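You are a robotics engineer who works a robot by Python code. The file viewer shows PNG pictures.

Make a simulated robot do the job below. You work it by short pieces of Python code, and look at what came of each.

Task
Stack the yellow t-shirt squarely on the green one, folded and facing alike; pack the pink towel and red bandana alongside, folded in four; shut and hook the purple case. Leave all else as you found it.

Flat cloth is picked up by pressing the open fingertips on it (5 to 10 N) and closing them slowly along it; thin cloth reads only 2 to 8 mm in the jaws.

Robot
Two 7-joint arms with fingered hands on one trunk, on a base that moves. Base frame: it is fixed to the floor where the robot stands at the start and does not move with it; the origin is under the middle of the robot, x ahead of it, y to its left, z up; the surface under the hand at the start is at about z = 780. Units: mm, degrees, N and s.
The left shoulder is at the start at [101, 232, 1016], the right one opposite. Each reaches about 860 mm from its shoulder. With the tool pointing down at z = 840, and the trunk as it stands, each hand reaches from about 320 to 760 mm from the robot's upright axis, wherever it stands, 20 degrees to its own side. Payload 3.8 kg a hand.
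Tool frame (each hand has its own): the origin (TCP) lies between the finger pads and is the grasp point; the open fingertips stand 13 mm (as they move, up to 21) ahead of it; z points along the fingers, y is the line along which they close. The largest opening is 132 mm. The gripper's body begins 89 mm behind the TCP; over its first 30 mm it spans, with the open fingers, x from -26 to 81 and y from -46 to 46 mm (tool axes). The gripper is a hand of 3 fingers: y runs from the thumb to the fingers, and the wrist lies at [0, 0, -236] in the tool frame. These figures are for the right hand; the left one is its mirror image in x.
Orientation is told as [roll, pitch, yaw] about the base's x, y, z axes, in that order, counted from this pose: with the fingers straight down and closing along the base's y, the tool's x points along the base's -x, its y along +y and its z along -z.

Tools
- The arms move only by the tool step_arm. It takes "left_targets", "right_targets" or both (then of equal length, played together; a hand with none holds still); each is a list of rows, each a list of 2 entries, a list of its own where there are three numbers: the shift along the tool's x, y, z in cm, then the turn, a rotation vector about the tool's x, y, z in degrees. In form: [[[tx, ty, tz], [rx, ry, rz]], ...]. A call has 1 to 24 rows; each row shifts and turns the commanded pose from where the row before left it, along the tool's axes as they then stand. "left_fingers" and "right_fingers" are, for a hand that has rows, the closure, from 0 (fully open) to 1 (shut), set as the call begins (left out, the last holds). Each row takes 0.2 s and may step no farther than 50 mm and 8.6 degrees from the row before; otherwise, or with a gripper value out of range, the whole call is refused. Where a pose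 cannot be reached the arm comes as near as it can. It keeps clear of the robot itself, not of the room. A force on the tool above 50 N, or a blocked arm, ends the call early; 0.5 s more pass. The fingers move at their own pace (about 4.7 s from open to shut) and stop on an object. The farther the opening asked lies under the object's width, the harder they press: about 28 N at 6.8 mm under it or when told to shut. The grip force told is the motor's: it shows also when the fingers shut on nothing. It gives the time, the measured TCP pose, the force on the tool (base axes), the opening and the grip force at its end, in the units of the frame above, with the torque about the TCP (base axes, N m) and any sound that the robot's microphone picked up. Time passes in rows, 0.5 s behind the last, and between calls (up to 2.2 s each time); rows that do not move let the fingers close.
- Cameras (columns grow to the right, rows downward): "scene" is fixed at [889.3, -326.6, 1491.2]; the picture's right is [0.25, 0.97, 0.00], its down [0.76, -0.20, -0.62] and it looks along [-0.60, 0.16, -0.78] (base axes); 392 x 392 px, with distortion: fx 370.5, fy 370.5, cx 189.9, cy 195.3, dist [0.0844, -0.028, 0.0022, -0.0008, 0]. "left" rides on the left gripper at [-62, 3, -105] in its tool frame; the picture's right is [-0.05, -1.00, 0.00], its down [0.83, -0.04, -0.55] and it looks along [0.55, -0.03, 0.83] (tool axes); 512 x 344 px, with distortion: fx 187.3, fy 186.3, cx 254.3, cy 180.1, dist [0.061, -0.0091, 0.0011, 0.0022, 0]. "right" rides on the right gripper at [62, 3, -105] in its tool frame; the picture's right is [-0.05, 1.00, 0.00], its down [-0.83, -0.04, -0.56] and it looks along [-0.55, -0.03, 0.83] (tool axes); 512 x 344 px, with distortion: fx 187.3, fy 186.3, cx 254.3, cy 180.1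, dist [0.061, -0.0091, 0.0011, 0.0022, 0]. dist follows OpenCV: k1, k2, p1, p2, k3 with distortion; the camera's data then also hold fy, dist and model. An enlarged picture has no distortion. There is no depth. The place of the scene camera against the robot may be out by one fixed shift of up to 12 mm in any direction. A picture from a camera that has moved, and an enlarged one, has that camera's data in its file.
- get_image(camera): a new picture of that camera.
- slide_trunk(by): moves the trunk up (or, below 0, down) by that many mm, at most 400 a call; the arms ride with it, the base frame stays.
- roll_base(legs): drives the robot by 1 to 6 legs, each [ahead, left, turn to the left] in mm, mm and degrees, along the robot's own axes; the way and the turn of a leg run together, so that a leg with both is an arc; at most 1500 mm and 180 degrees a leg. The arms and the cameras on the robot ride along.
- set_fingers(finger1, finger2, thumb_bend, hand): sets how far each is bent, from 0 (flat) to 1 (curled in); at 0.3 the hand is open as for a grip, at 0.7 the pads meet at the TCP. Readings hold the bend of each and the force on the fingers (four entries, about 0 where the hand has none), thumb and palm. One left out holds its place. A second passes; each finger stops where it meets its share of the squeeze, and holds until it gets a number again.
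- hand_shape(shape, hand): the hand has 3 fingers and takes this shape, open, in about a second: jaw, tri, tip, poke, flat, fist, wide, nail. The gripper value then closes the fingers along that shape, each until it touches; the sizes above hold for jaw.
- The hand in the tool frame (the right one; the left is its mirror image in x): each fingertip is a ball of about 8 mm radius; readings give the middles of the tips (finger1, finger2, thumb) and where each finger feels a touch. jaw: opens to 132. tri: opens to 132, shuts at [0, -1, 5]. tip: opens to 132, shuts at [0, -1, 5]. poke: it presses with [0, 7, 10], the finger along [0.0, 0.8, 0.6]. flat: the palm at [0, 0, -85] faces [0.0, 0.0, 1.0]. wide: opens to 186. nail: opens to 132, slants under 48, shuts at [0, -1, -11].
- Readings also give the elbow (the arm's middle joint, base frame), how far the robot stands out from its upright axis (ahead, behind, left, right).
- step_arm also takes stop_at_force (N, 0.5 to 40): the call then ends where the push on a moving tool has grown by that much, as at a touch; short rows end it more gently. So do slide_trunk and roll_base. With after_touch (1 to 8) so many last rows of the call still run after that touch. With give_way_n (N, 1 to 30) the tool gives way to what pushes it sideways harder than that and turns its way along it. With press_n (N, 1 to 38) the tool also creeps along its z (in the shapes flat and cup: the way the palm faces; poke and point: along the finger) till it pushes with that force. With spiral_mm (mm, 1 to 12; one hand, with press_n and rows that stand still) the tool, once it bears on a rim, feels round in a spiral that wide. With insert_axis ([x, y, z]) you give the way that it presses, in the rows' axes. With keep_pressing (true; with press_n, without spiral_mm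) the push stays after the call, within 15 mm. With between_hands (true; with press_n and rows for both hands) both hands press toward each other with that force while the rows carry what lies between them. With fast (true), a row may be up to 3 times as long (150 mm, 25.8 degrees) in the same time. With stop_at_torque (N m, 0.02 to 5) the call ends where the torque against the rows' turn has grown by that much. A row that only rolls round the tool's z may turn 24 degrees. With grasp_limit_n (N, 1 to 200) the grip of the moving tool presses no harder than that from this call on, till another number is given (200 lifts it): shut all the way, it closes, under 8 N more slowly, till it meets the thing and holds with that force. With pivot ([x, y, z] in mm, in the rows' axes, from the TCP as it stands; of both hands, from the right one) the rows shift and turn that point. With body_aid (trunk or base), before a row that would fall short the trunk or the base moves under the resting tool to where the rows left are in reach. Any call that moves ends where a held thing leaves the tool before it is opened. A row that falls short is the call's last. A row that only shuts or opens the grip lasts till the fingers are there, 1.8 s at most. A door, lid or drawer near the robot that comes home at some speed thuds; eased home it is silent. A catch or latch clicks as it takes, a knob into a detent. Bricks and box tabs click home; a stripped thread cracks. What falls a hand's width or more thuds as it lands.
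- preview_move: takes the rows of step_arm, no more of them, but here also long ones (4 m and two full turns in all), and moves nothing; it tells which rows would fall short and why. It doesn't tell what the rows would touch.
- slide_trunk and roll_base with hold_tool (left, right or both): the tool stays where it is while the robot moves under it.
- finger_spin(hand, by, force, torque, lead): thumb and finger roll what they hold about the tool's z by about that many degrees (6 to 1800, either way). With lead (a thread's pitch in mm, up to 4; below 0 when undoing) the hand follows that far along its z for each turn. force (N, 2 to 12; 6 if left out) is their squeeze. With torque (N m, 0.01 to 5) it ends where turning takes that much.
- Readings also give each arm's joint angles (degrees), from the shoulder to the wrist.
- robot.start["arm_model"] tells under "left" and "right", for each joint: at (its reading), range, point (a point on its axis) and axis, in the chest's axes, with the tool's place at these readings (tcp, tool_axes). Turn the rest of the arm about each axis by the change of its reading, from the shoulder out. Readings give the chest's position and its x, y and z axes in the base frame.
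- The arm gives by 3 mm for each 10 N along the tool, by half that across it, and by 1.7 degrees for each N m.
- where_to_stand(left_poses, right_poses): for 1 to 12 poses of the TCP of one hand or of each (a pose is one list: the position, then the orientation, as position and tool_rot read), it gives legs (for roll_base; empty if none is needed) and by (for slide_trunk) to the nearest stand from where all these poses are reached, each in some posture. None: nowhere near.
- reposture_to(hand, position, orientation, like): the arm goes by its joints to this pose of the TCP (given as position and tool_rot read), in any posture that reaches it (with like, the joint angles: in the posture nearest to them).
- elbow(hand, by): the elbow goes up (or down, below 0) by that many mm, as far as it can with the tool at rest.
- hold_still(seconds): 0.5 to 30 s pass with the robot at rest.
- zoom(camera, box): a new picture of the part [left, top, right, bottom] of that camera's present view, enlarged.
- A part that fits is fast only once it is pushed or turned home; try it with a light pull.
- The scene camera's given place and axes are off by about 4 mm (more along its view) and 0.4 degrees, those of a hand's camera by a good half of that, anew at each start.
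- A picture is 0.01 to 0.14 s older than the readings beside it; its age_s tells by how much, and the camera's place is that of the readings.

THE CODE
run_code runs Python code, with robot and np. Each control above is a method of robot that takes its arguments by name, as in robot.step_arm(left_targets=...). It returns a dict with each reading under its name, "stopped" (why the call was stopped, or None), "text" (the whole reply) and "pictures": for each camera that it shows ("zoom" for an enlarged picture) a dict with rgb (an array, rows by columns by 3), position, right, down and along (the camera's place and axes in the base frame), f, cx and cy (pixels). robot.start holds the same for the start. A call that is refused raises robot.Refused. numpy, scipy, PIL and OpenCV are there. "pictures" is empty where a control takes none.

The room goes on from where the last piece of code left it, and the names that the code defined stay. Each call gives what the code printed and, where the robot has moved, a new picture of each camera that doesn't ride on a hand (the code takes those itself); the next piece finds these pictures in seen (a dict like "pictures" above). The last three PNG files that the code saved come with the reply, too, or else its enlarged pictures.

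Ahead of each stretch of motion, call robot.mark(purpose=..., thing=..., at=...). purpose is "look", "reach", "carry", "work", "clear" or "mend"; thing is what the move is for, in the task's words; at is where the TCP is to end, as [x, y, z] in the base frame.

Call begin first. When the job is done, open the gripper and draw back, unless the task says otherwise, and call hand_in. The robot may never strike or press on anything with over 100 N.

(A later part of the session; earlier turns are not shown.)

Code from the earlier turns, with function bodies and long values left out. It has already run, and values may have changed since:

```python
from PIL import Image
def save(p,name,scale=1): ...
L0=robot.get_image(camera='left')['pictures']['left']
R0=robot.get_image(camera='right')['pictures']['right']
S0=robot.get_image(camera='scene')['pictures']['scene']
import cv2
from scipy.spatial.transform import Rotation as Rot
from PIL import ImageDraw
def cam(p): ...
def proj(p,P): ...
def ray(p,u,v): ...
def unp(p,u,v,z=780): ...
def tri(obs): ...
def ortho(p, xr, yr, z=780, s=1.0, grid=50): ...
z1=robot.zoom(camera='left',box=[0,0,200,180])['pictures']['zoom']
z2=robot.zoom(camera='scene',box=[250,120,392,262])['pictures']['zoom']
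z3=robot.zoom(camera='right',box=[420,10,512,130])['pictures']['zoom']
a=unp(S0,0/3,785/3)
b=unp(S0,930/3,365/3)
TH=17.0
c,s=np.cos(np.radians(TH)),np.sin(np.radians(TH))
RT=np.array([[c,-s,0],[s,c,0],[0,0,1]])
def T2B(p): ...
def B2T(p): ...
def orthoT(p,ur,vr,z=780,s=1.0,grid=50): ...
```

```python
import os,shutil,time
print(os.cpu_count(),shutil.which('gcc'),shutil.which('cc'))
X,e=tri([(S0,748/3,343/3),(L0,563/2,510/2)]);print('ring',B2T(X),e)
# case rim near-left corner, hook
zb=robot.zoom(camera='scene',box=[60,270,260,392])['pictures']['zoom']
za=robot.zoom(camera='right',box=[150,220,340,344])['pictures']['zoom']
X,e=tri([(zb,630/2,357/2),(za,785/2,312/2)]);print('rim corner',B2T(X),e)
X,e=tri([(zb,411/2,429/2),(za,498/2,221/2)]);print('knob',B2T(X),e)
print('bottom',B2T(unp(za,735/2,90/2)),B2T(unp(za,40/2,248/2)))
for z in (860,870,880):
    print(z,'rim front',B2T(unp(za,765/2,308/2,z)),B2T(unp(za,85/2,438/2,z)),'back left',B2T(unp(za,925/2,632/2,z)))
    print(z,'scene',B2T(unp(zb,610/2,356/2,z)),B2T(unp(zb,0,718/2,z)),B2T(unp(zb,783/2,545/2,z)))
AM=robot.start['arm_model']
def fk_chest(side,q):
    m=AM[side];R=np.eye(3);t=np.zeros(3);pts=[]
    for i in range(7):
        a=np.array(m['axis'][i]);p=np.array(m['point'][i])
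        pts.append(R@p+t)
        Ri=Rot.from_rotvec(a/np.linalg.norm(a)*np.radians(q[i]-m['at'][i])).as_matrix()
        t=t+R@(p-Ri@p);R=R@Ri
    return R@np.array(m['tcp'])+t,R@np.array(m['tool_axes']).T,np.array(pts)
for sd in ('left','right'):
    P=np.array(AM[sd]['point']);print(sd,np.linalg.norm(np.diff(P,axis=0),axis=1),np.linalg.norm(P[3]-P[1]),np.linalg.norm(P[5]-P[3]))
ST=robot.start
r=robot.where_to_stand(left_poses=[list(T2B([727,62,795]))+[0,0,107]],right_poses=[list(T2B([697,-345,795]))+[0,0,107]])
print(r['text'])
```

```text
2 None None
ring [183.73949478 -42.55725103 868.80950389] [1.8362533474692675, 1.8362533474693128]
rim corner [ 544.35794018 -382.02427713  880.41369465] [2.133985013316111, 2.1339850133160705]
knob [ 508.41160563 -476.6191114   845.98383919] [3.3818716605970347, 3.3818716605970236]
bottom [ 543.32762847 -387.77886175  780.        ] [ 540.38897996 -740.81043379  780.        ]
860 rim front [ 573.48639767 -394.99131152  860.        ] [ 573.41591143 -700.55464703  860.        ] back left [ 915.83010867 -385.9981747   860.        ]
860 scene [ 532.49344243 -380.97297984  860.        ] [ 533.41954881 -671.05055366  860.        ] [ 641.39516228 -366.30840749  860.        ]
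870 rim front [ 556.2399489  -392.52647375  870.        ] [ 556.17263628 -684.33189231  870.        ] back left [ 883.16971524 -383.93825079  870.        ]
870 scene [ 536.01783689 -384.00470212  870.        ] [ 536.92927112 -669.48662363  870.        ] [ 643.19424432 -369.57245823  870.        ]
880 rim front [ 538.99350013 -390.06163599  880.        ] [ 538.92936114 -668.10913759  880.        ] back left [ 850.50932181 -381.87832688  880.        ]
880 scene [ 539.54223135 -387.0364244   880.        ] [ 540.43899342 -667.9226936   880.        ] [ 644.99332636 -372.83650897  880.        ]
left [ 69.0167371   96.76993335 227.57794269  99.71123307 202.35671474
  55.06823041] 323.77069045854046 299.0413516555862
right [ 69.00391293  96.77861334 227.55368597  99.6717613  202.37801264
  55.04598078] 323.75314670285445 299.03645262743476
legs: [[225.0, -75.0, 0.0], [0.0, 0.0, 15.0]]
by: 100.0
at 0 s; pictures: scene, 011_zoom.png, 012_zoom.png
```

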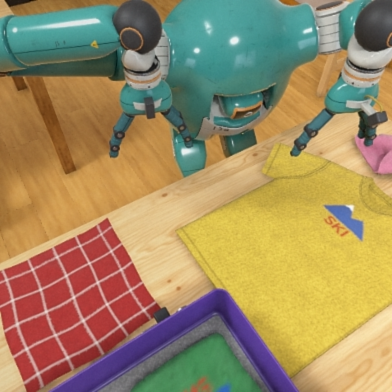

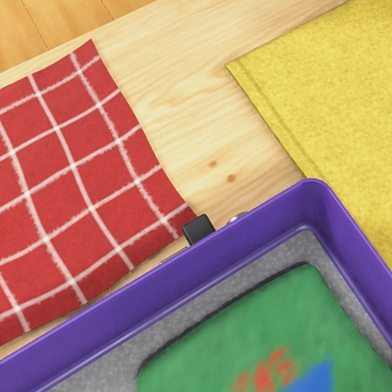

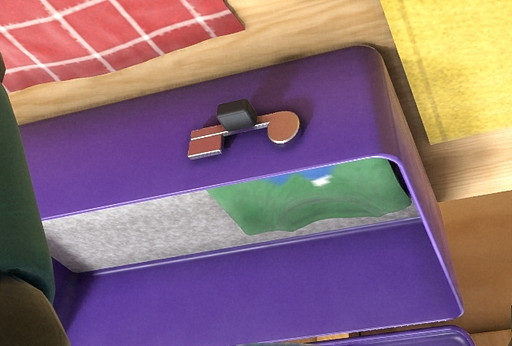

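```python
from scipy.optimize import least_squares
R0m=np.diag([-1.,1,-1])
def rpy2R(rpy): return Rot.from_euler('xyz',rpy,degrees=True).as_matrix()@R0m
def R2rpy(R): return Rot.from_matrix(R@R0m).as_euler('xyz',degrees=True)
def Rax(ax,deg): return Rot.from_rotvec(np.radians(deg)*np.array({'u':[1,0,0],'v':[0,1,0],'z':[0,0,1]}[ax] if isinstance(ax,str) else np.array(ax)/np.linalg.norm(ax),float)).as_matrix()
def RtT(yaw,fwd=0,left=0):
    # tool rotation in table frame; yaw about z, then fingers tilted toward +u by fwd, toward +v by left
    return Rax('u',left)@Rax('v',-fwd)@Rax('z',yaw)@R0m
def chestT(st,base=None):
    # chest pose in table frame; base=(u,v,heading_rel) overrides the stand
    cp=np.array(st['chest position']);cR=np.array(st['chest axes']).T
    if base is not None:
        x,y,h=st['robot x, y, heading'];Rz=Rax('z',h)
        lp=Rz.T@(cp-np.array([x,y,0]));lR=Rz.T@cR
        Rb=Rax('z',base[2]);return Rb@lp+np.array([base[0],base[1],base[3] if len(base)>3 else 0]),Rb@lR
    return B2T(cp),RT.T@cR
def ik(side,pT,RTt,ch,q0,reg=0.02):
    cp,cR=ch;p=cR.T@(np.array(pT,float)-cp);R=cR.T@RTt
    lo,hi=np.array(AM[side]['range']).T
    q0=np.clip(np.array(q0,float),lo+1.01,hi-1.01)
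    def f(q):
        t,Rq,_=fk_chest(side,q)
        return np.r_[t-p,200*Rot.from_matrix(Rq@R.T).as_rotvec(),reg*(q-q0)]
    s=least_squares(f,q0,bounds=(lo+1,hi-1),max_nfev=60)
    e=f(s.x);pts=fk_chest(side,s.x)[2]@cR.T+cp
    return s.x,np.linalg.norm(e[:3]),np.degrees(np.linalg.norm(e[3:6])/200),pts
for ub in (0,30,60,100):
    ch=chestT(ST,(ub,-140,0))
    for sd,p in (('left',[727,62,795]),('right',[697,-345,795])):
        q,ep,er,pts=ik(sd,p,RtT(90),ch,ST[sd+'_joint angles'])
        print(ub,sd,q.round(),round(ep,1),round(er,1),pts[3].round())
zs=robot.zoom(camera='scene',box=[160,60,300,200])['pictures']['zoom']
zl=robot.zoom(camera='left',box=[180,190,380,344])['pictures']['zoom']
save(zs,'a.png',2);save(zl,'b.png',2)
```

```text
0 left [124.  30. -90.  12. -76.  90.   8.] 1.2 0.4 [ 426.   78. 1021.]
0 right [ 124.   46.  -90.   46.  104.  -86. -154.] 0.0 0.0 [ 418. -451. 1045.]
30 left [125.  45. -93.  45. -74.  85.  25.] 0.0 0.0 [ 446.  163. 1047.]
30 right [ 124.   53.  -90.   61.  103.  -85. -146.] 0.0 0.0 [ 435. -488. 1053.]
60 left [126.  53. -93.  60. -74.  83.  33.] 0.0 0.0 [ 463.  200. 1059.]
60 right [ 124.   59.  -89.   73.  102.  -83. -139.] 0.0 0.0 [ 453. -516. 1059.]
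100 left [126.  60. -93.  76. -76.  81.  41.] 0.0 0.0 [ 486.  235. 1069.]
100 right [ 124.   65.  -89.   86.  101.  -82. -132.] 0.0 0.0 [ 476. -544. 1065.]
at 0 s; pictures: a.png, b.png
```

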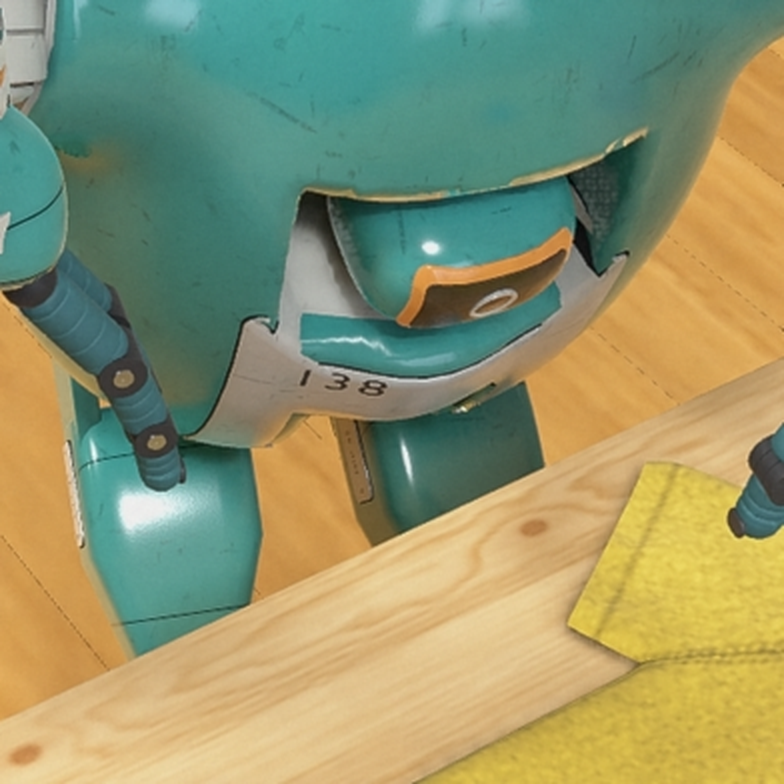

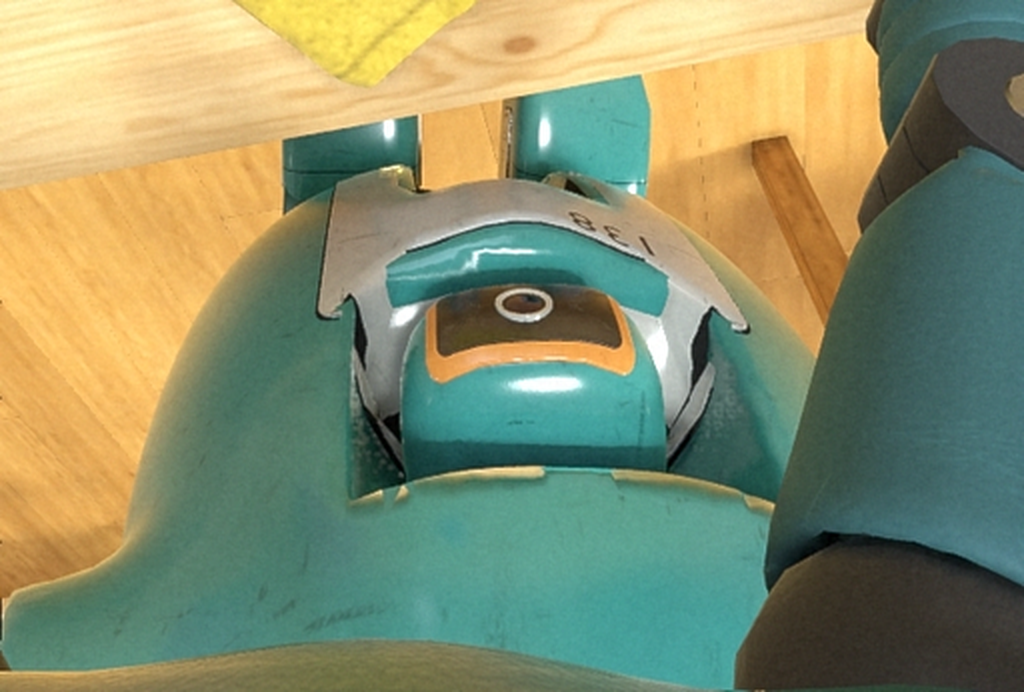

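```python
for n,a,b in (('8',(372,388),(580,221)),('1',(305,378),(644,245)),('plate top R',(270,328),(742,328)),('plate top L',(622,257),(325,315)),('low L',(462,408),(403,180)),('low R',(272,445),(565,175)),('thigh seam',(250,606),(640,76))):
    X,e=tri([(zs,a[0]/2,a[1]/2),(zl,b[0]/2,b[1]/2)]);print(n,X.round(),np.round(e,1))
```

```text
8 [146. -30. 792.] [0.7 0.7]
1 [137. -62. 798.] [0.5 0.5]
plate top R [157. -88. 854.] [1.4 1.4]
plate top L [146.  94. 847.] [1.1 1.1]
low L [ 72.  55. 699.] [1.7 1.7]
low R [ 61. -52. 683.] [0. 0.]
thigh seam [144. -90. 662.] [10.4 10.4]
at 0 s; pictures: none, as the robot has not moved
```

```python
def pic(c): return robot.get_image(camera=c)['pictures'][c]
def zoom(c,box): return robot.zoom(camera=c,box=[float(b) for b in box])['pictures']['zoom']
def show(st,full=False):
    print('t',st['time'],'stopped',st['stopped'])
    for sd in ('left','right'):
        print(sd,'T',B2T(st[sd+'_position']).round(1),'rpyT',R2rpy(RT.T@rpy2R(st[sd+'_tool_rot'])).round(1),'F',st[sd+'_contact_force'],'w',st[sd+'_gripper_width'],'g',st[sd+'_grasp_force'],'q',np.round(st[sd+'_joint angles']).astype(int).tolist())
    x,y,h=st['robot x, y, heading'];print('base T',B2T([x,y,0])[:2].round(1),round(h-TH,1),'chest',B2T(st['chest position']).round(1),'bow',round(np.degrees(np.arcsin(-st['chest axes'][0][2])),1),st['trunk travel left (down, up)'])
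    for k in st:
        if 'sound' in k or 'hear' in k: print(k,st[k])
    if full: print(st['text'])
robot.mark(purpose='reach',thing='yellow t-shirt',at=[433,73,1076])
t0=time.time()
ST=robot.slide_trunk(by=100);show(ST,True);print(time.time()-t0)
L1=pic('left');R1=pic('right');S1=pic('scene')
save(L1,'l.png',2);save(R1,'r.png',2);save(S1,'s.png',2.5)
```

```text
t 1.9 stopped None
left T [ 436.   -57.3 1074.9] rpyT [  0.2   0.1 -17.6] F [-0.5, 0.3, -0.1] w 131.9 g 0.1 q [120, 51, -55, 102, -71, 111, -7]
right T [ 249.3 -360.6 1077. ] rpyT [ -0.2   0.1 -16.6] F [-0.1, -0.1, 0.2] w 131.9 g 0.1 q [102, 91, -36, 126, 123, -112, -22]
base T [-0.2  3.5] -17.3 chest [  31.9  -10.1 1102.6] bow 23.6 [-402.0, 80.0]
time: 1.9
left_position: [433.7, 72.7, 1074.9]
left_tool_rot: [0.2, 0.1, -0.6]
left_contact_force: [-0.5, 0.3, -0.1]
left_ft_torque: [-0.05, -0.08, -0.01]
left_gripper_width: 131.9
left_grasp_force: 0.1
left_shape: jaw
left_bend: [0.3, 0.3, 0.3]
left_finger forces: [0.0, 0.0, 0.0, 0.1, 0.0, 0.1]
left_fingertips: [[-12.2, 74.2, 5.4], [12.3, 73.6, 4.9], [0.5, -74.6, 3.9]]
left_joint angles: [119.5, 51.2, -54.7, 102.0, -71.2, 110.9, -7.4]
left_elbow: [373.0, 342.2, 1196.8]
right_position: [343.8, -272.0, 1077.0]
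right_tool_rot: [-0.2, 0.1, 0.4]
right_contact_force: [-0.1, -0.1, 0.2]
right_ft_torque: [0.02, -0.02, -0.01]
right_gripper_width: 131.9
right_grasp_force: 0.1
right_shape: jaw
right_bend: [0.3, 0.3, 0.3]
right_finger forces: [0.0, 0.0, 0.1, 0.1, 0.0, 0.0]
right_fingertips: [[12.6, 73.8, 5.3], [-11.4, 74.4, 4.2], [0.0, -75.3, 4.4]]
right_joint angles: [101.5, 91.4, -36.2, 125.5, 123.0, -111.6, -21.8]
right_elbow: [220.8, -515.1, 1191.2]
trunk travel left (down, up): [-402.0, 80.0]
robot x, y, heading: [-1.2, 3.3, -0.3]
stands out: [520.0, 280.0, 410.0, 580.0]
chest position: [33.4, -0.3, 1102.6]
chest axes: [[0.9162, 0.0, -0.4008], [0.0, 1.0, 0.0001], [0.4008, -0.0001, 0.9162]]
1.5863823890686035
at 2 s; pictures: scene, l.png, r.png, s.png
```

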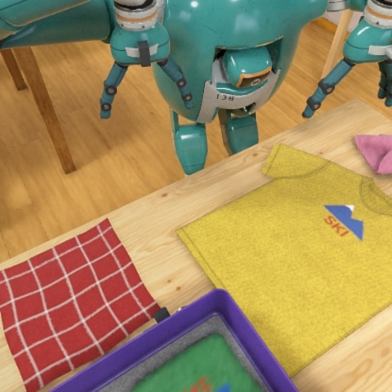

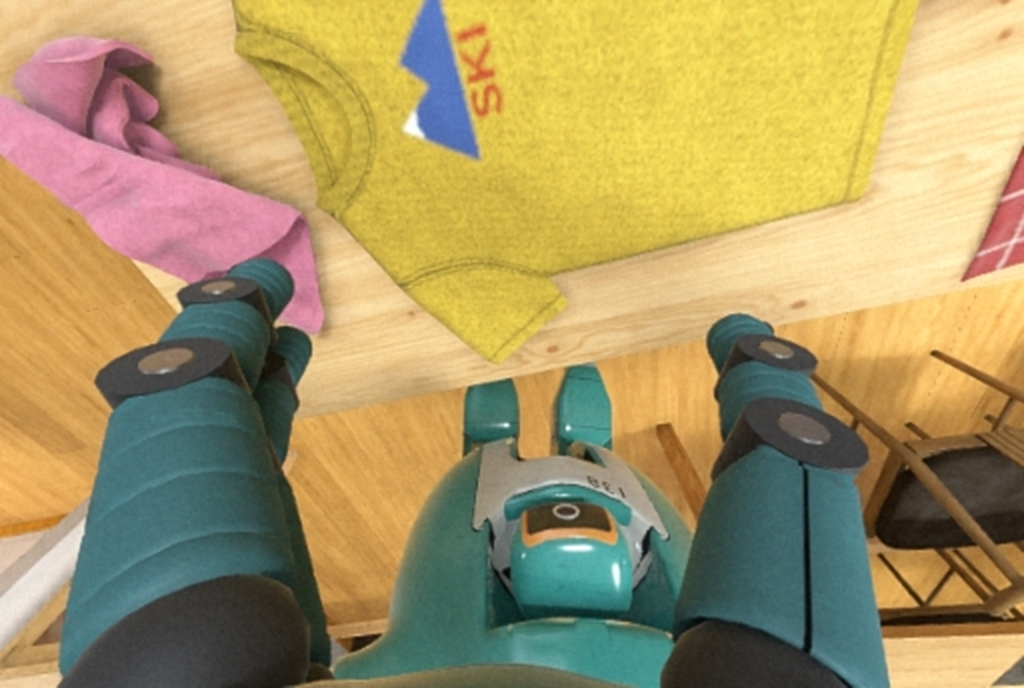

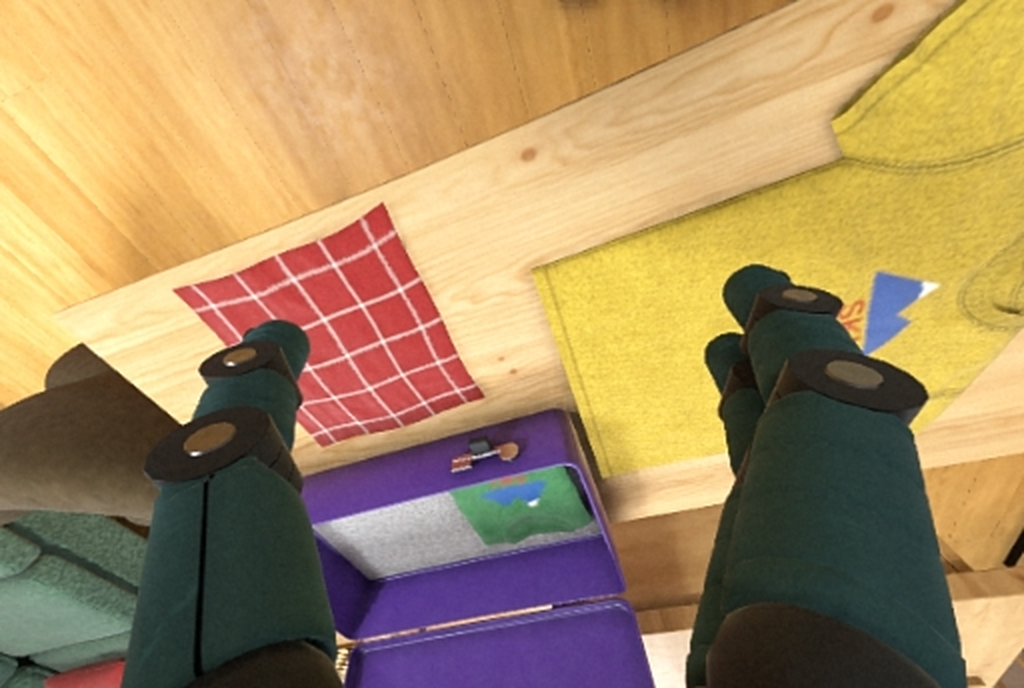

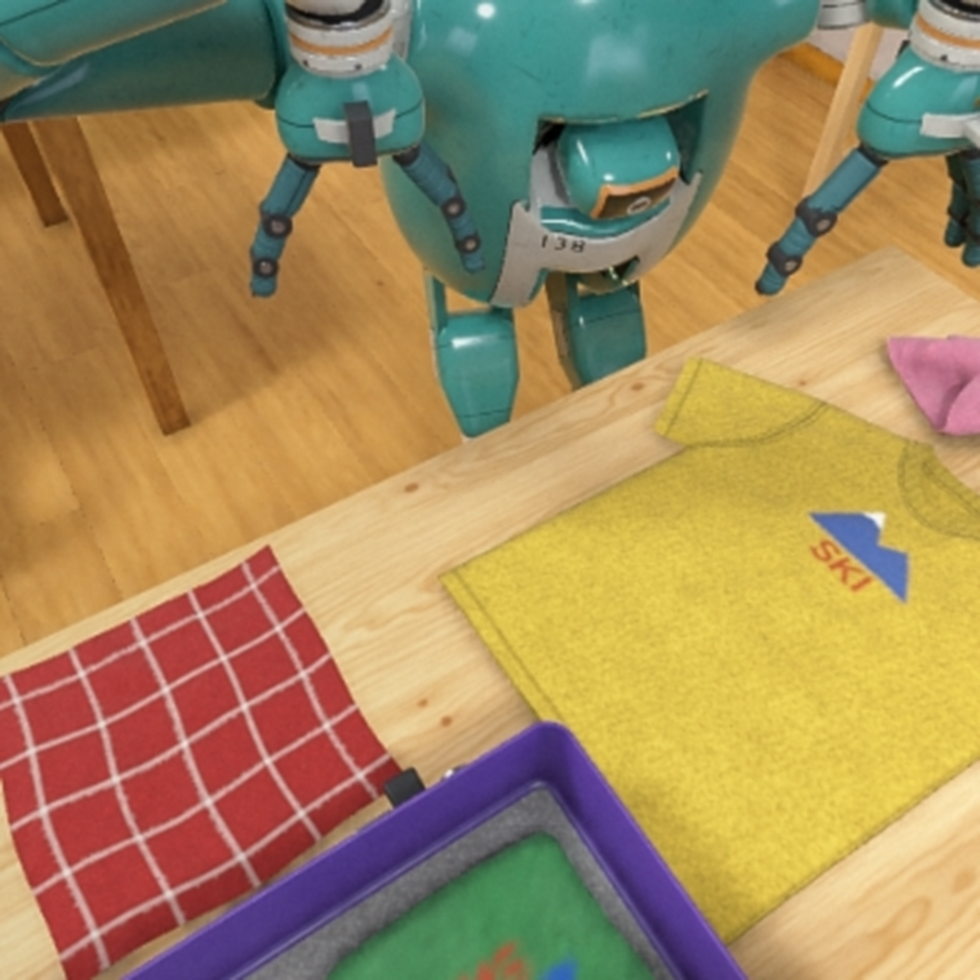

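```python
zc1=zoom('right',[150,200,340,344]);zt1=zoom('left',[0,0,180,180])
save(zc1,'a.png',2);save(zt1,'b.png',2)
zg1=zoom('right',[215,225,315,290])
orthoT(zg1,(520,900),(-720,-340),z=805,s=2.2).save('c.png')
```

```text
at 2 s; pictures: a.png, b.png, c.png
```

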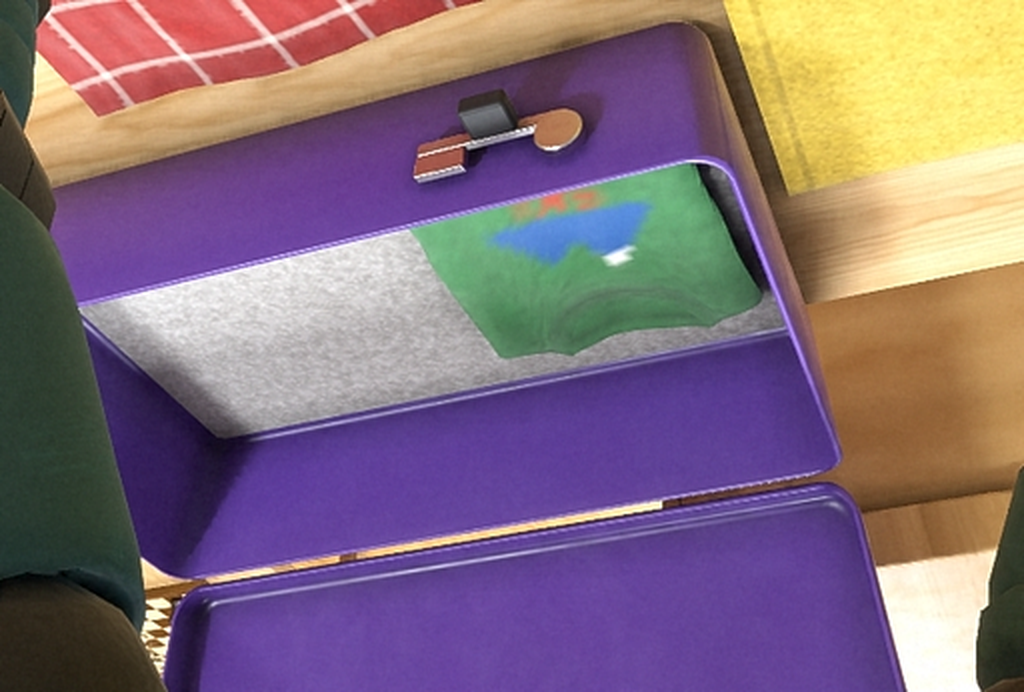

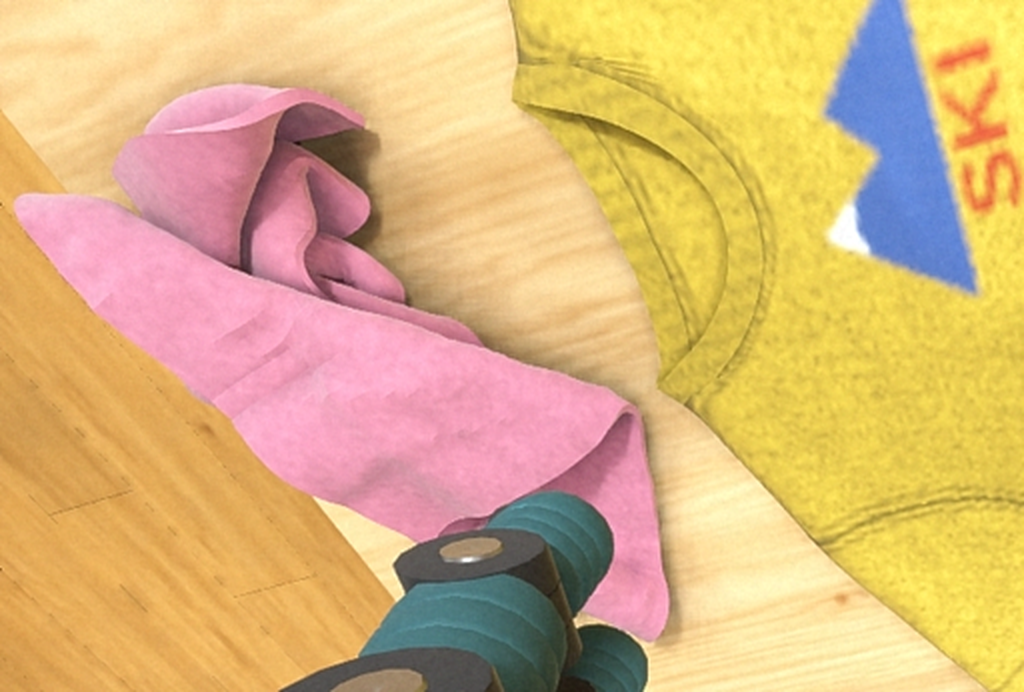

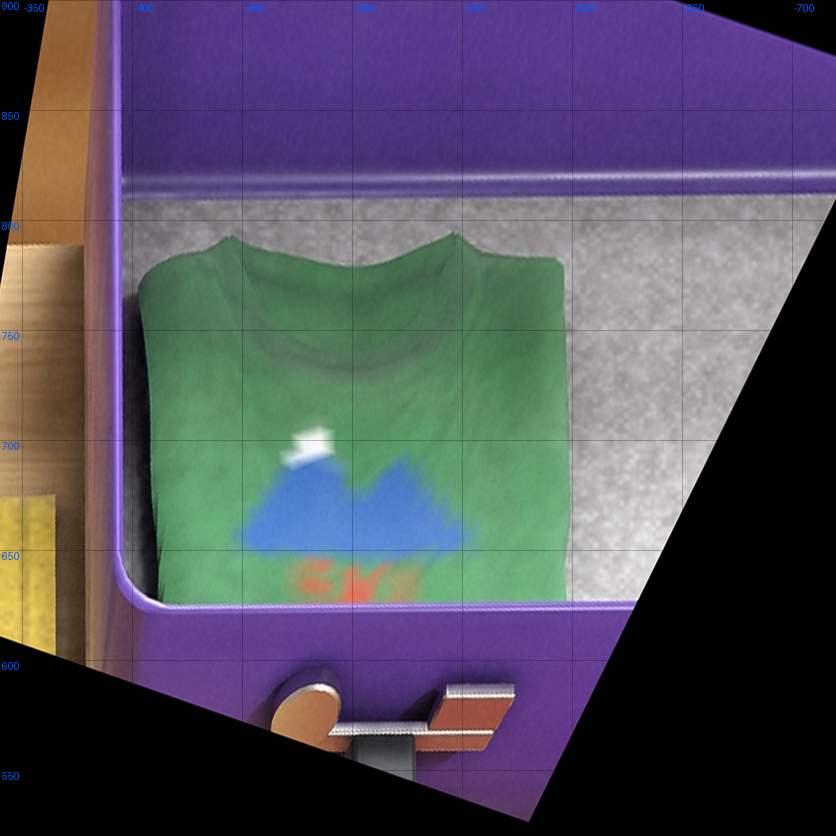

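```python
X,e=tri([(zb,662/2,722/2),(zc1,650/2,202/2)]);print('mountain corner',B2T(X).round(),e)
X,e=tri([(zb,568/2,697/2),(zc1,598/2,190/2)]);print('S',B2T(X).round(),e)
X,e=tri([(za,643/2,360/2),(zc1,620/2,257/2)]);print('snow',B2T(X).round(),e)
X,e=tri([(za,497/2,469/2),(zc1,503/2,357/2)]);print('green far right',B2T(X).round(),e)
X,e=tri([(za,925/2,630/2),(zc1,838/2,467/2)]);print('rim far left',B2T(X).round(),e)
X,e=tri([(za,155/2,543/2),(zc1,220/2,436/2)]);print('floor far right',B2T(X).round(),e)
for z in (800,810,820):
    print(z,'near-left',B2T(unp(zb,622/2,528/2,z)).round(),'near-right',B2T(unp(zb,275/2,750/2,z)).round(),'near mid',B2T(unp(zb,450/2,620/2,z)).round())
    print('   far',B2T(unp(zc1,503/2,357/2,z)).round(),B2T(unp(zc1,577/2,354/2,z)).round(),B2T(unp(zc1,710/2,326/2,z)).round(),B2T(unp(zc1,760/2,300/2,z)).round())
print('rim far right',B2T(unp(zc1,185/2,580/2,880)).round(),'floor',B2T(unp(zc1,220/2,436/2,787)).round())
print('table far edge',B2T(unp(zc1,810/2,303/2)).round(),B2T(unp(zc1,1020/2,265/2)).round())
print('table corners',B2T(unp(S1,890/2.5,245/2.5)).round(),B2T(unp(R1,50/2,315/2)).round(),B2T(unp(zt1,0,110/2)).round(),B2T(unp(zt1,395/2,600/2)).round())
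orthoT(R1,(150,900),(-1000,300),s=1).save('a.png')
orthoT(L1,(150,900),(-600,500),s=1).save('b.png')
```

```text
mountain corner [ 661. -443.  800.] [5.248022783693854, 5.248022783693774]
S [ 633. -470.  805.] [2.868210606246788, 2.868210606246821]
snow [ 715. -484.  793.] [0.5981807971791389, 0.5981807971790866]
green far right [ 794. -598.  796.] [0.9888390163974646, 0.9888390163975236]
rim far left [ 858. -384.  877.] [1.6535133495092844, 1.6535133495091114]
floor far right [ 861. -881.  774.] [2.5402270651857863, 2.540227065185502]
800 near-left [ 585. -406.  800.] near-right [ 586. -585.  800.] near mid [ 579. -495.  800.]
   far [ 788. -597.  800.] [ 802. -545.  800.] [ 800. -446.  800.] [ 782. -406.  800.]
810 near-left [ 588. -408.  810.] near-right [ 588. -585.  810.] near mid [ 581. -496.  810.]
   far [ 773. -590.  810.] [ 786. -540.  810.] [ 784. -443.  810.] [ 766. -404.  810.]
820 near-left [ 590. -411.  820.] near-right [ 590. -584.  820.] near mid [ 584. -497.  820.]
   far [ 757. -583.  820.] [ 770. -534.  820.] [ 768. -440.  820.] [ 751. -403.  820.]
rim far right [ 861. -877.  880.] floor [ 839. -866.  787.]
table far edge [ 828. -376.  780.] [ 832. -231.  780.]
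table corners [210. 354. 780.] [ 209. -901.  780.] [634. 344. 780.] [397. 346. 780.]
at 2 s; pictures: a.png, b.png
```

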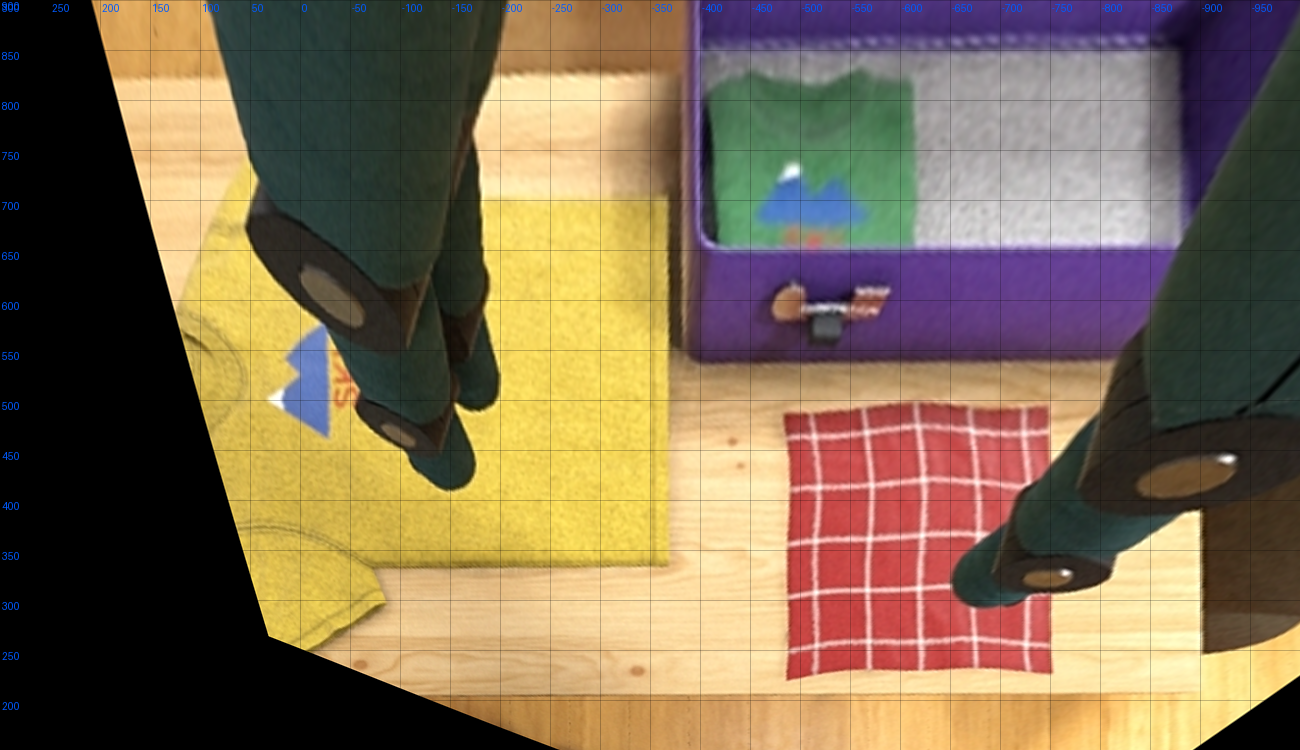

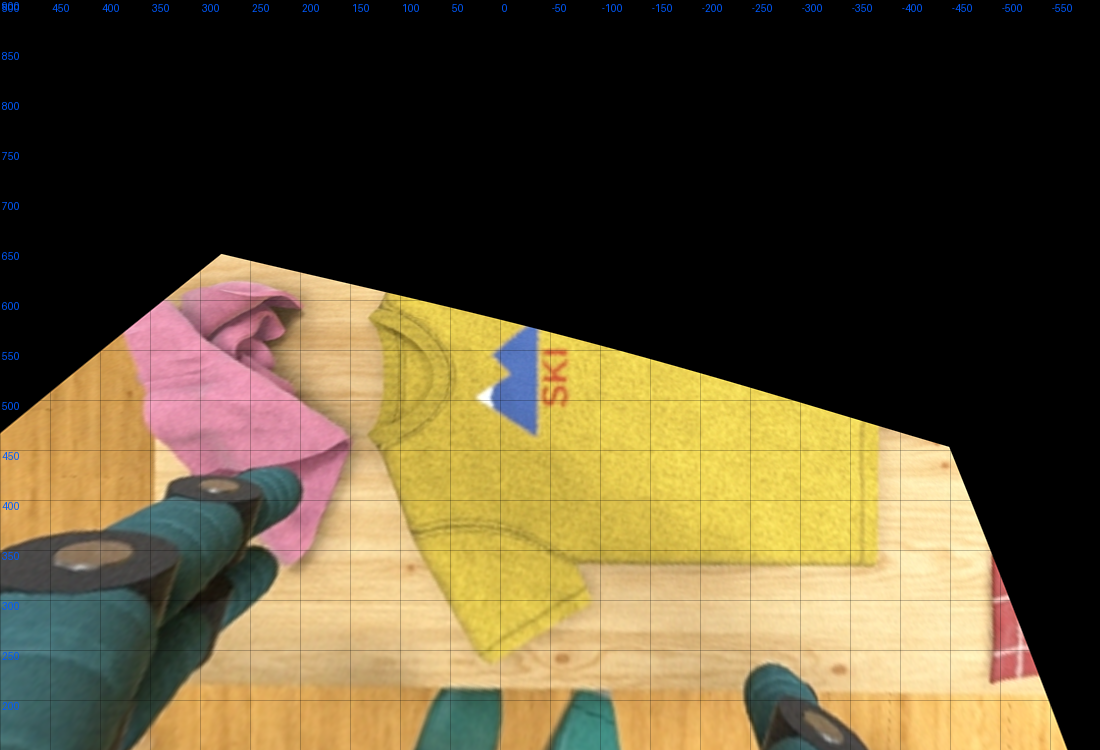

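```python
zs=zoom('scene',[150,80,280,210]);zl=zoom('left',[200,170,340,264])
save(zs,'a.png',2);save(zl,'b.png',2)
```

```text
at 2 s; pictures: a.png, b.png
```

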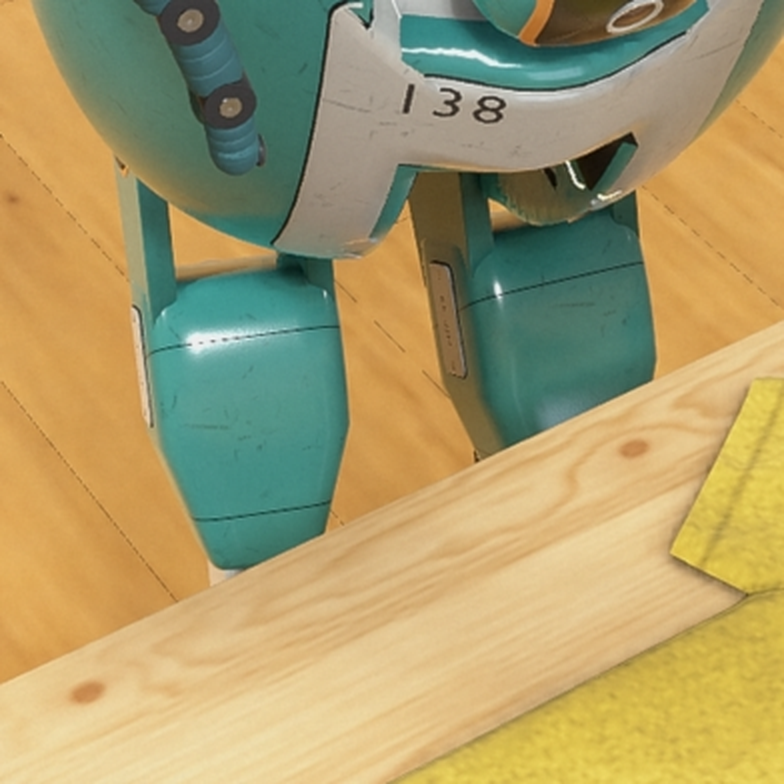

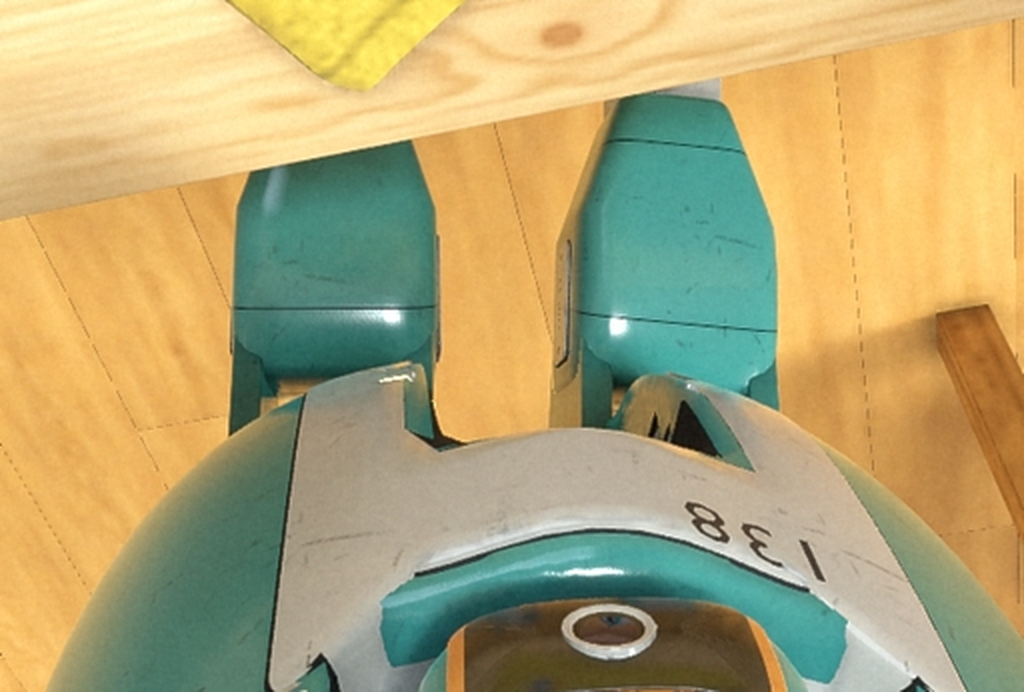

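```python
for n,a,b in (('seam1 R',(152,352),(775,331)),('seam1 L',(338,327),(580,313)),('seam2 R',(196,520),(745,152)),('seam2 L',(331,502),(606,140)),('8',(490,110),(706,522))):
    X,e=tri([(zs,a[0]/2,a[1]/2),(zl,b[0]/2,b[1]/2)]);print(n,X.round(),np.round(e,1))
for ub in (60,90,120):
  ch=chestT(ST,(ub,-145,0))
  print('ub',ub)
  for sd,v,du,yaw in (('left',55,30,90),('right',-345,0,-90)):
    q=ST[sd+'_joint angles']
    for u,z,f in ((600,950,0),(697,795,0),(700,900,10),(700,1050,30),(700,1200,50),(710,1270,60),(600,1170,50),(450,1020,25),(330,880,0),(400,830,0),(440,800,-15)):
        q,ep,er,pts=ik(sd,[u+du,v,z],RtT(yaw,f),ch,q)
        print(' ',sd,u,z,f,q.round().astype(int),round(ep,1),round(er,1),pts[3].round())
```

```text
seam1 R [ -16. -144.  643.] [1.2 1.2]
seam1 L [ -8. -39. 643.] [0.4 0.4]
seam2 R [  41. -134.  563.] [0.5 0.5]
seam2 L [ 46. -56. 562.] [0.7 0.7]
8 [159. -30. 909.] [0.5 0.5]
ub 60
  left 600 950 0 [106  60 -64  85 -86  99  49] 0.0 0.0 [ 414.  256. 1139.]
  left 697 795 0 [ 99  40 -71  46 -94  84  27] 0.0 0.0 [ 451.  165. 1065.]
  left 700 900 10 [105  51 -68  67 -97  86  38] 0.0 0.0 [ 437.  215. 1115.]
  left 700 1050 30 [ 112   62  -63   86 -104   85   48] 0.0 0.0 [ 408.  258. 1173.]
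  left 700 1200 50 [ 122   67  -58   92 -112   85   51] 0.0 0.0 [ 386.  268. 1218.]
  left 710 1270 60 [ 126   67  -57   90 -117   82   50] 0.0 0.0 [ 383.  262. 1235.]
  left 600 1170 50 [ 120   78  -56  117 -108   89   66] 0.0 0.0 [ 343.  315. 1218.]
  left 450 1020 25 [113  86 -59 139 -88  90  81] 0.0 0.0 [ 313.  345. 1201.]
  left 330 880 0 [ 65  62 -27 143 -88 114  88] 9.8 3.3 [335. 324. 997.]
  left 400 830 0 [  62   61  -34  133 -103  108   75] 0.0 0.0 [327. 323. 981.]
  left 440 800 -15 [ 66  54 -38 110 -98 111  62] 0.0 0.0 [354. 288. 967.]
  right 600 950 0 [ 101   62  -57   94   93 -102   55] 0.0 0.0 [ 409. -566. 1123.]
  right 697 795 0 [ 95  46 -66  62  81 -86  36] 0.0 0.0 [ 441. -497. 1054.]
  right 700 900 10 [100  55 -62  78  80 -89  45] 0.0 0.0 [ 429. -534. 1102.]
  right 700 1050 30 [108  64 -56  95  74 -90  53] 0.0 0.0 [ 405. -566. 1159.]
  right 700 1200 50 [118  68 -51  99  67 -91  54] 0.0 0.0 [ 388. -571. 1207.]
  right 710 1270 60 [122  68 -50  97  61 -88  53] 0.0 0.0 [ 385. -565. 1225.]
  right 600 1170 50 [116  78 -49 123  73 -95  69] 0.0 0.0 [ 349. -613. 1209.]
  right 450 1020 25 [  89   70  -24  143   92 -114   88] 1.7 0.6 [ 369. -615. 1109.]
  right 330 880 0 [  66   61  -29  143   97 -114   92] 23.2 7.7 [ 347. -611.  998.]
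  right 400 830 0 [  61   62  -35  140   78 -107   81] 0.0 0.0 [ 327. -623.  983.]
  right 440 800 -15 [  64   56  -38  117   84 -110   68] 0.0 0.0 [ 348. -594.  967.]
ub 90
  left 600 950 0 [105  64 -63  94 -85  98  54] 0.0 0.0 [ 432.  274. 1140.]
  left 697 795 0 [ 97  46 -71  61 -95  84  35] 0.0 0.0 [ 469.  202. 1066.]
  left 700 900 10 [103  56 -67  77 -97  86  44] 0.0 0.0 [ 455.  240. 1116.]
  left 700 1050 30 [ 111   66  -61   94 -103   87   53] 0.0 0.0 [ 426.  275. 1174.]
  left 700 1200 50 [ 121   70  -57   99 -111   87   55] 0.0 0.0 [ 405.  281. 1219.]
  left 710 1270 60 [ 125   70  -56   97 -116   85   53] 0.0 0.0 [ 402.  275. 1236.]
  left 600 1170 50 [ 120   81  -55  123 -105   91   69] 0.0 0.0 [ 362.  323. 1221.]
  left 450 1020 25 [ 87  70 -23 143 -88 114  86] 1.0 0.3 [ 391.  324. 1105.]
  left 330 880 0 [ 65  62 -28 143 -83 114  90] 22.5 7.5 [367. 322. 998.]
  left 400 830 0 [  60   63  -34  139 -102  108   79] 0.0 0.0 [349. 330. 982.]
  left 440 800 -15 [ 64  56 -38 117 -96 111  67] 0.0 0.0 [372. 300. 966.]
  right 600 950 0 [  99   66  -56  102   94 -102   60] 0.0 0.0 [ 428. -581. 1124.]
  right 697 795 0 [ 92  51 -65  73  81 -87  43] 0.0 0.0 [ 459. -524. 1053.]
  right 700 900 10 [ 98  59 -61  87  80 -90  50] 0.0 0.0 [ 447. -554. 1101.]
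  right 700 1050 30 [107  68 -54 102  75 -92  57] 0.0 0.0 [ 424. -581. 1160.]
  right 700 1200 50 [117  71 -49 106  69 -94  58] 0.0 0.0 [ 408. -583. 1208.]
  right 710 1270 60 [122  70 -49 103  63 -92  56] 0.0 0.0 [ 406. -576. 1226.]
  right 600 1170 50 [116  80 -46 128  76 -98  73] 0.0 0.0 [ 369. -619. 1213.]
  right 450 1020 25 [  92   71  -25  143   99 -114   91] 12.7 4.2 [ 399. -614. 1123.]
  right 330 880 0 [  67   60  -31  143  101 -114   95] 36.0 11.9 [ 382. -607.  997.]
  right 400 830 0 [  56   58  -29  143   78 -114   83] 4.8 1.6 [ 347. -613.  952.]
  right 440 800 -15 [  58   54  -33  123   83 -114   72] 0.0 0.0 [ 361. -595.  944.]
ub 120
  left 600 950 0 [104  67 -63 101 -83  98  58] 0.0 0.0 [ 450.  290. 1143.]
  left 697 795 0 [ 95  51 -71  73 -95  83  42] 0.0 0.0 [ 487.  230. 1068.]
  left 700 900 10 [102  60 -67  87 -96  86  49] 0.0 0.0 [ 473.  261. 1118.]
  left 700 1050 30 [ 111   69  -61  102 -102   88   57] 0.0 0.0 [ 444.  289. 1176.]
  left 700 1200 50 [ 121   73  -55  105 -109   90   58] 0.0 0.0 [ 424.  293. 1221.]
  left 710 1270 60 [ 126   72  -54  103 -115   88   56] 0.0 0.0 [ 421.  287. 1238.]
  left 600 1170 50 [ 121   83  -53  128 -102   93   72] 0.0 0.0 [ 381.  330. 1225.]
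  left 450 1020 25 [ 91  71 -23 143 -81 114  89] 12.0 4.0 [ 420.  324. 1119.]
  left 330 880 0 [ 66  61 -29 143 -79 114  92] 35.4 11.7 [400. 319. 997.]
  left 400 830 0 [  55   58  -28  143 -102  114   82] 4.1 1.3 [368. 322. 952.]
  left 440 800 -15 [ 58  55 -33 123 -97 114  70] 0.0 0.0 [385. 303. 946.]
  right 600 950 0 [  98   69  -55  109   96 -101   64] 0.0 0.0 [ 447. -595. 1126.]
  right 697 795 0 [ 90  55 -65  83  82 -87  48] 0.0 0.0 [ 477. -546. 1054.]
  right 700 900 10 [ 96  62 -60  96  81 -90  55] 0.0 0.0 [ 466. -571. 1102.]
  right 700 1050 30 [106  70 -53 109  77 -93  62] 0.0 0.0 [ 443. -593. 1162.]
  right 700 1200 50 [117  73 -48 112  71 -96  61] 0.0 0.0 [ 428. -593. 1211.]
  right 710 1270 60 [122  73 -47 109  65 -95  59] 0.0 0.0 [ 426. -586. 1229.]
  right 600 1170 50 [ 118   82  -45  133   80 -100   76] 0.0 0.0 [ 390. -624. 1218.]
  right 450 1020 25 [  96   71  -26  143  106 -114   95] 23.8 7.7 [ 430. -611. 1136.]
  right 330 880 0 [  68   59  -34  143  104 -114   98] 49.1 16.0 [ 418. -600.  994.]
  right 400 830 0 [  56   58  -31  143   82 -114   86] 17.2 5.8 [ 379. -612.  953.]
  right 440 800 -15 [  56   56  -33  130   84 -113   76] 0.0 0.0 [ 380. -605.  943.]
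at 2 s; pictures: none, as the robot has not moved
```

```python
from scipy.spatial.transform import Slerp
from scipy.interpolate import PchipInterpolator
def pose(sd,st=None):
    st=st or ST
    return B2T(st[sd+'_position']),RT.T@rpy2R(st[sd+'_tool_rot'])
def rows_from(p0,R0,poses):
    rows=[]
    for p,R in poses:
        rows.append([(R0.T@(np.array(p,float)-p0)/10).tolist(),Rot.from_matrix(R0.T@R).as_rotvec(degrees=True).tolist()])
        p0,R0=np.array(p,float),R
    return rows
def plan(way,step=40,rot=7.5,ease=True,start=None,nmin=1):
    # way: {side:[(p,R),...]} same length; returns {side:[poses]}
    W={sd:[(start[sd] if start else pose(sd))]+[(np.array(p,float),R) for p,R in w] for sd,w in way.items()}
    K=len(next(iter(W.values())))
    dt=[max(max(np.linalg.norm(w[k+1][0]-w[k][0])/step,np.degrees(Rot.from_matrix(w[k][1].T@w[k+1][1]).magnitude())/rot,1e-3) for w in W.values()) for k in range(K-1)]
    t=np.r_[0,np.cumsum(dt)]
    n=max(nmin,int(np.ceil(t[-1]))+(1 if ease and t[-1]>2 else 0))
    while True:
        w8=np.ones(n)
        if ease and n>3: w8[0]=w8[-1]=0.5
        s=np.minimum(np.cumsum(w8)/w8.sum()*t[-1],t[-1])
        out={};ok=True
        for sd,w in W.items():
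            P=np.array([a for a,_ in w])
            pp=PchipInterpolator(t,P)(s) if K>2 else P[0]+np.outer(s/t[-1],P[1]-P[0])
            RR=Slerp(t,Rot.from_matrix(np.array([b for _,b in w])))(s).as_matrix()
            out[sd]=list(zip(pp,RR))
            for r in rows_from(*w[0],out[sd]):
                if np.linalg.norm(r[0])>4.95 or np.linalg.norm(r[1])>8.5: ok=False
        if ok: return out
        n+=1
LOG=[]
def run(pl,fingers=None,quiet=False,**kw):
    global ST
    n=len(next(iter(pl.values())))
    rows={sd:rows_from(*pose(sd),pl[sd]) for sd in pl}
    nc=int(np.ceil(n/24));m=int(np.ceil(n/nc))
    for i in range(0,n,m):
        a={sd+'_targets':rows[sd][i:i+m] for sd in pl}
        if fingers and i==0:
            for sd,f in fingers.items(): a[sd+'_fingers']=float(f)
        ST=robot.step_arm(**a,**kw);LOG.append(ST['text'])
        extra=[l for l in ST['text'].split('\n') if not l.startswith(('left_','right_','time','trunk travel','robot x','stands out','chest '))]
        if extra: print(extra)
        if ST['stopped']: print('STOPPED',ST['stopped']);break
    if not quiet:
        show(ST)
        for sd in pl: print(' err',sd,(pose(sd)[0]-pl[sd][-1][0]).round(1),round(np.degrees(Rot.from_matrix(pose(sd)[1].T@pl[sd][-1][1]).magnitude()),1))
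    return ST
def prev(pl):
    n=len(next(iter(pl.values())))
    idx=np.unique(np.round(np.linspace(0,n-1,min(n,24))).astype(int))
    a={sd+'_targets':rows_from(*pose(sd),[pl[sd][i] for i in idx]) for sd in pl}
    print(n,'rows:',robot.preview_move(**a)['text'])
def still(sides,n=1,fingers=None,**kw):
    return run({sd:[pose(sd)]*n for sd in sides},fingers,**kw)
def baseT(st=None):
    x,y,h=(st or ST)['robot x, y, heading'];p=B2T([x,y,0]);return p[0],p[1],h-TH
def roll_to(u,v,h=0,**kw):
    global ST
    u0,v0,h0=baseT();dh=h-h0
    d=Rax('z',-(h0+dh/2))@np.array([u-u0,v-v0,0])
    if abs(dh)>1e-3: d*=np.radians(dh/2)/np.sin(np.radians(dh/2))
    ST=robot.roll_base(legs=[[float(d[0]),float(d[1]),float(dh)]],**kw);show(ST);return ST
def mark(purpose,thing,p): robot.mark(purpose=purpose,thing=thing,at=[float(x) for x in T2B(p).round()])
mark('reach','yellow t-shirt',[495,-73,1075])
roll_to(60,-145,0)
L2=pic('left');R2=pic('right');save(L2,'l.png',2);save(R2,'r.png',2)
```

```text
t 4.0 stopped None
left T [ 491.5  -66.2 1075.9] rpyT [0.2 0.  0.5] F [-0.1, 0.1, -0.2] w 131.9 g 0.2 q [120, 51, -55, 102, -71, 111, -7]
right T [ 407.8 -412.8 1077.5] rpyT [-0.2  0.2  1.5] F [0.1, -0.2, 0.0] w 131.9 g 0.2 q [102, 92, -36, 125, 123, -112, -22]
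base T [  58.3 -149. ] 0.9 chest [  92.7 -146.4 1102.6] bow 23.6 [-402.0, 80.0]
at 4 s; pictures: scene, l.png, r.png
```

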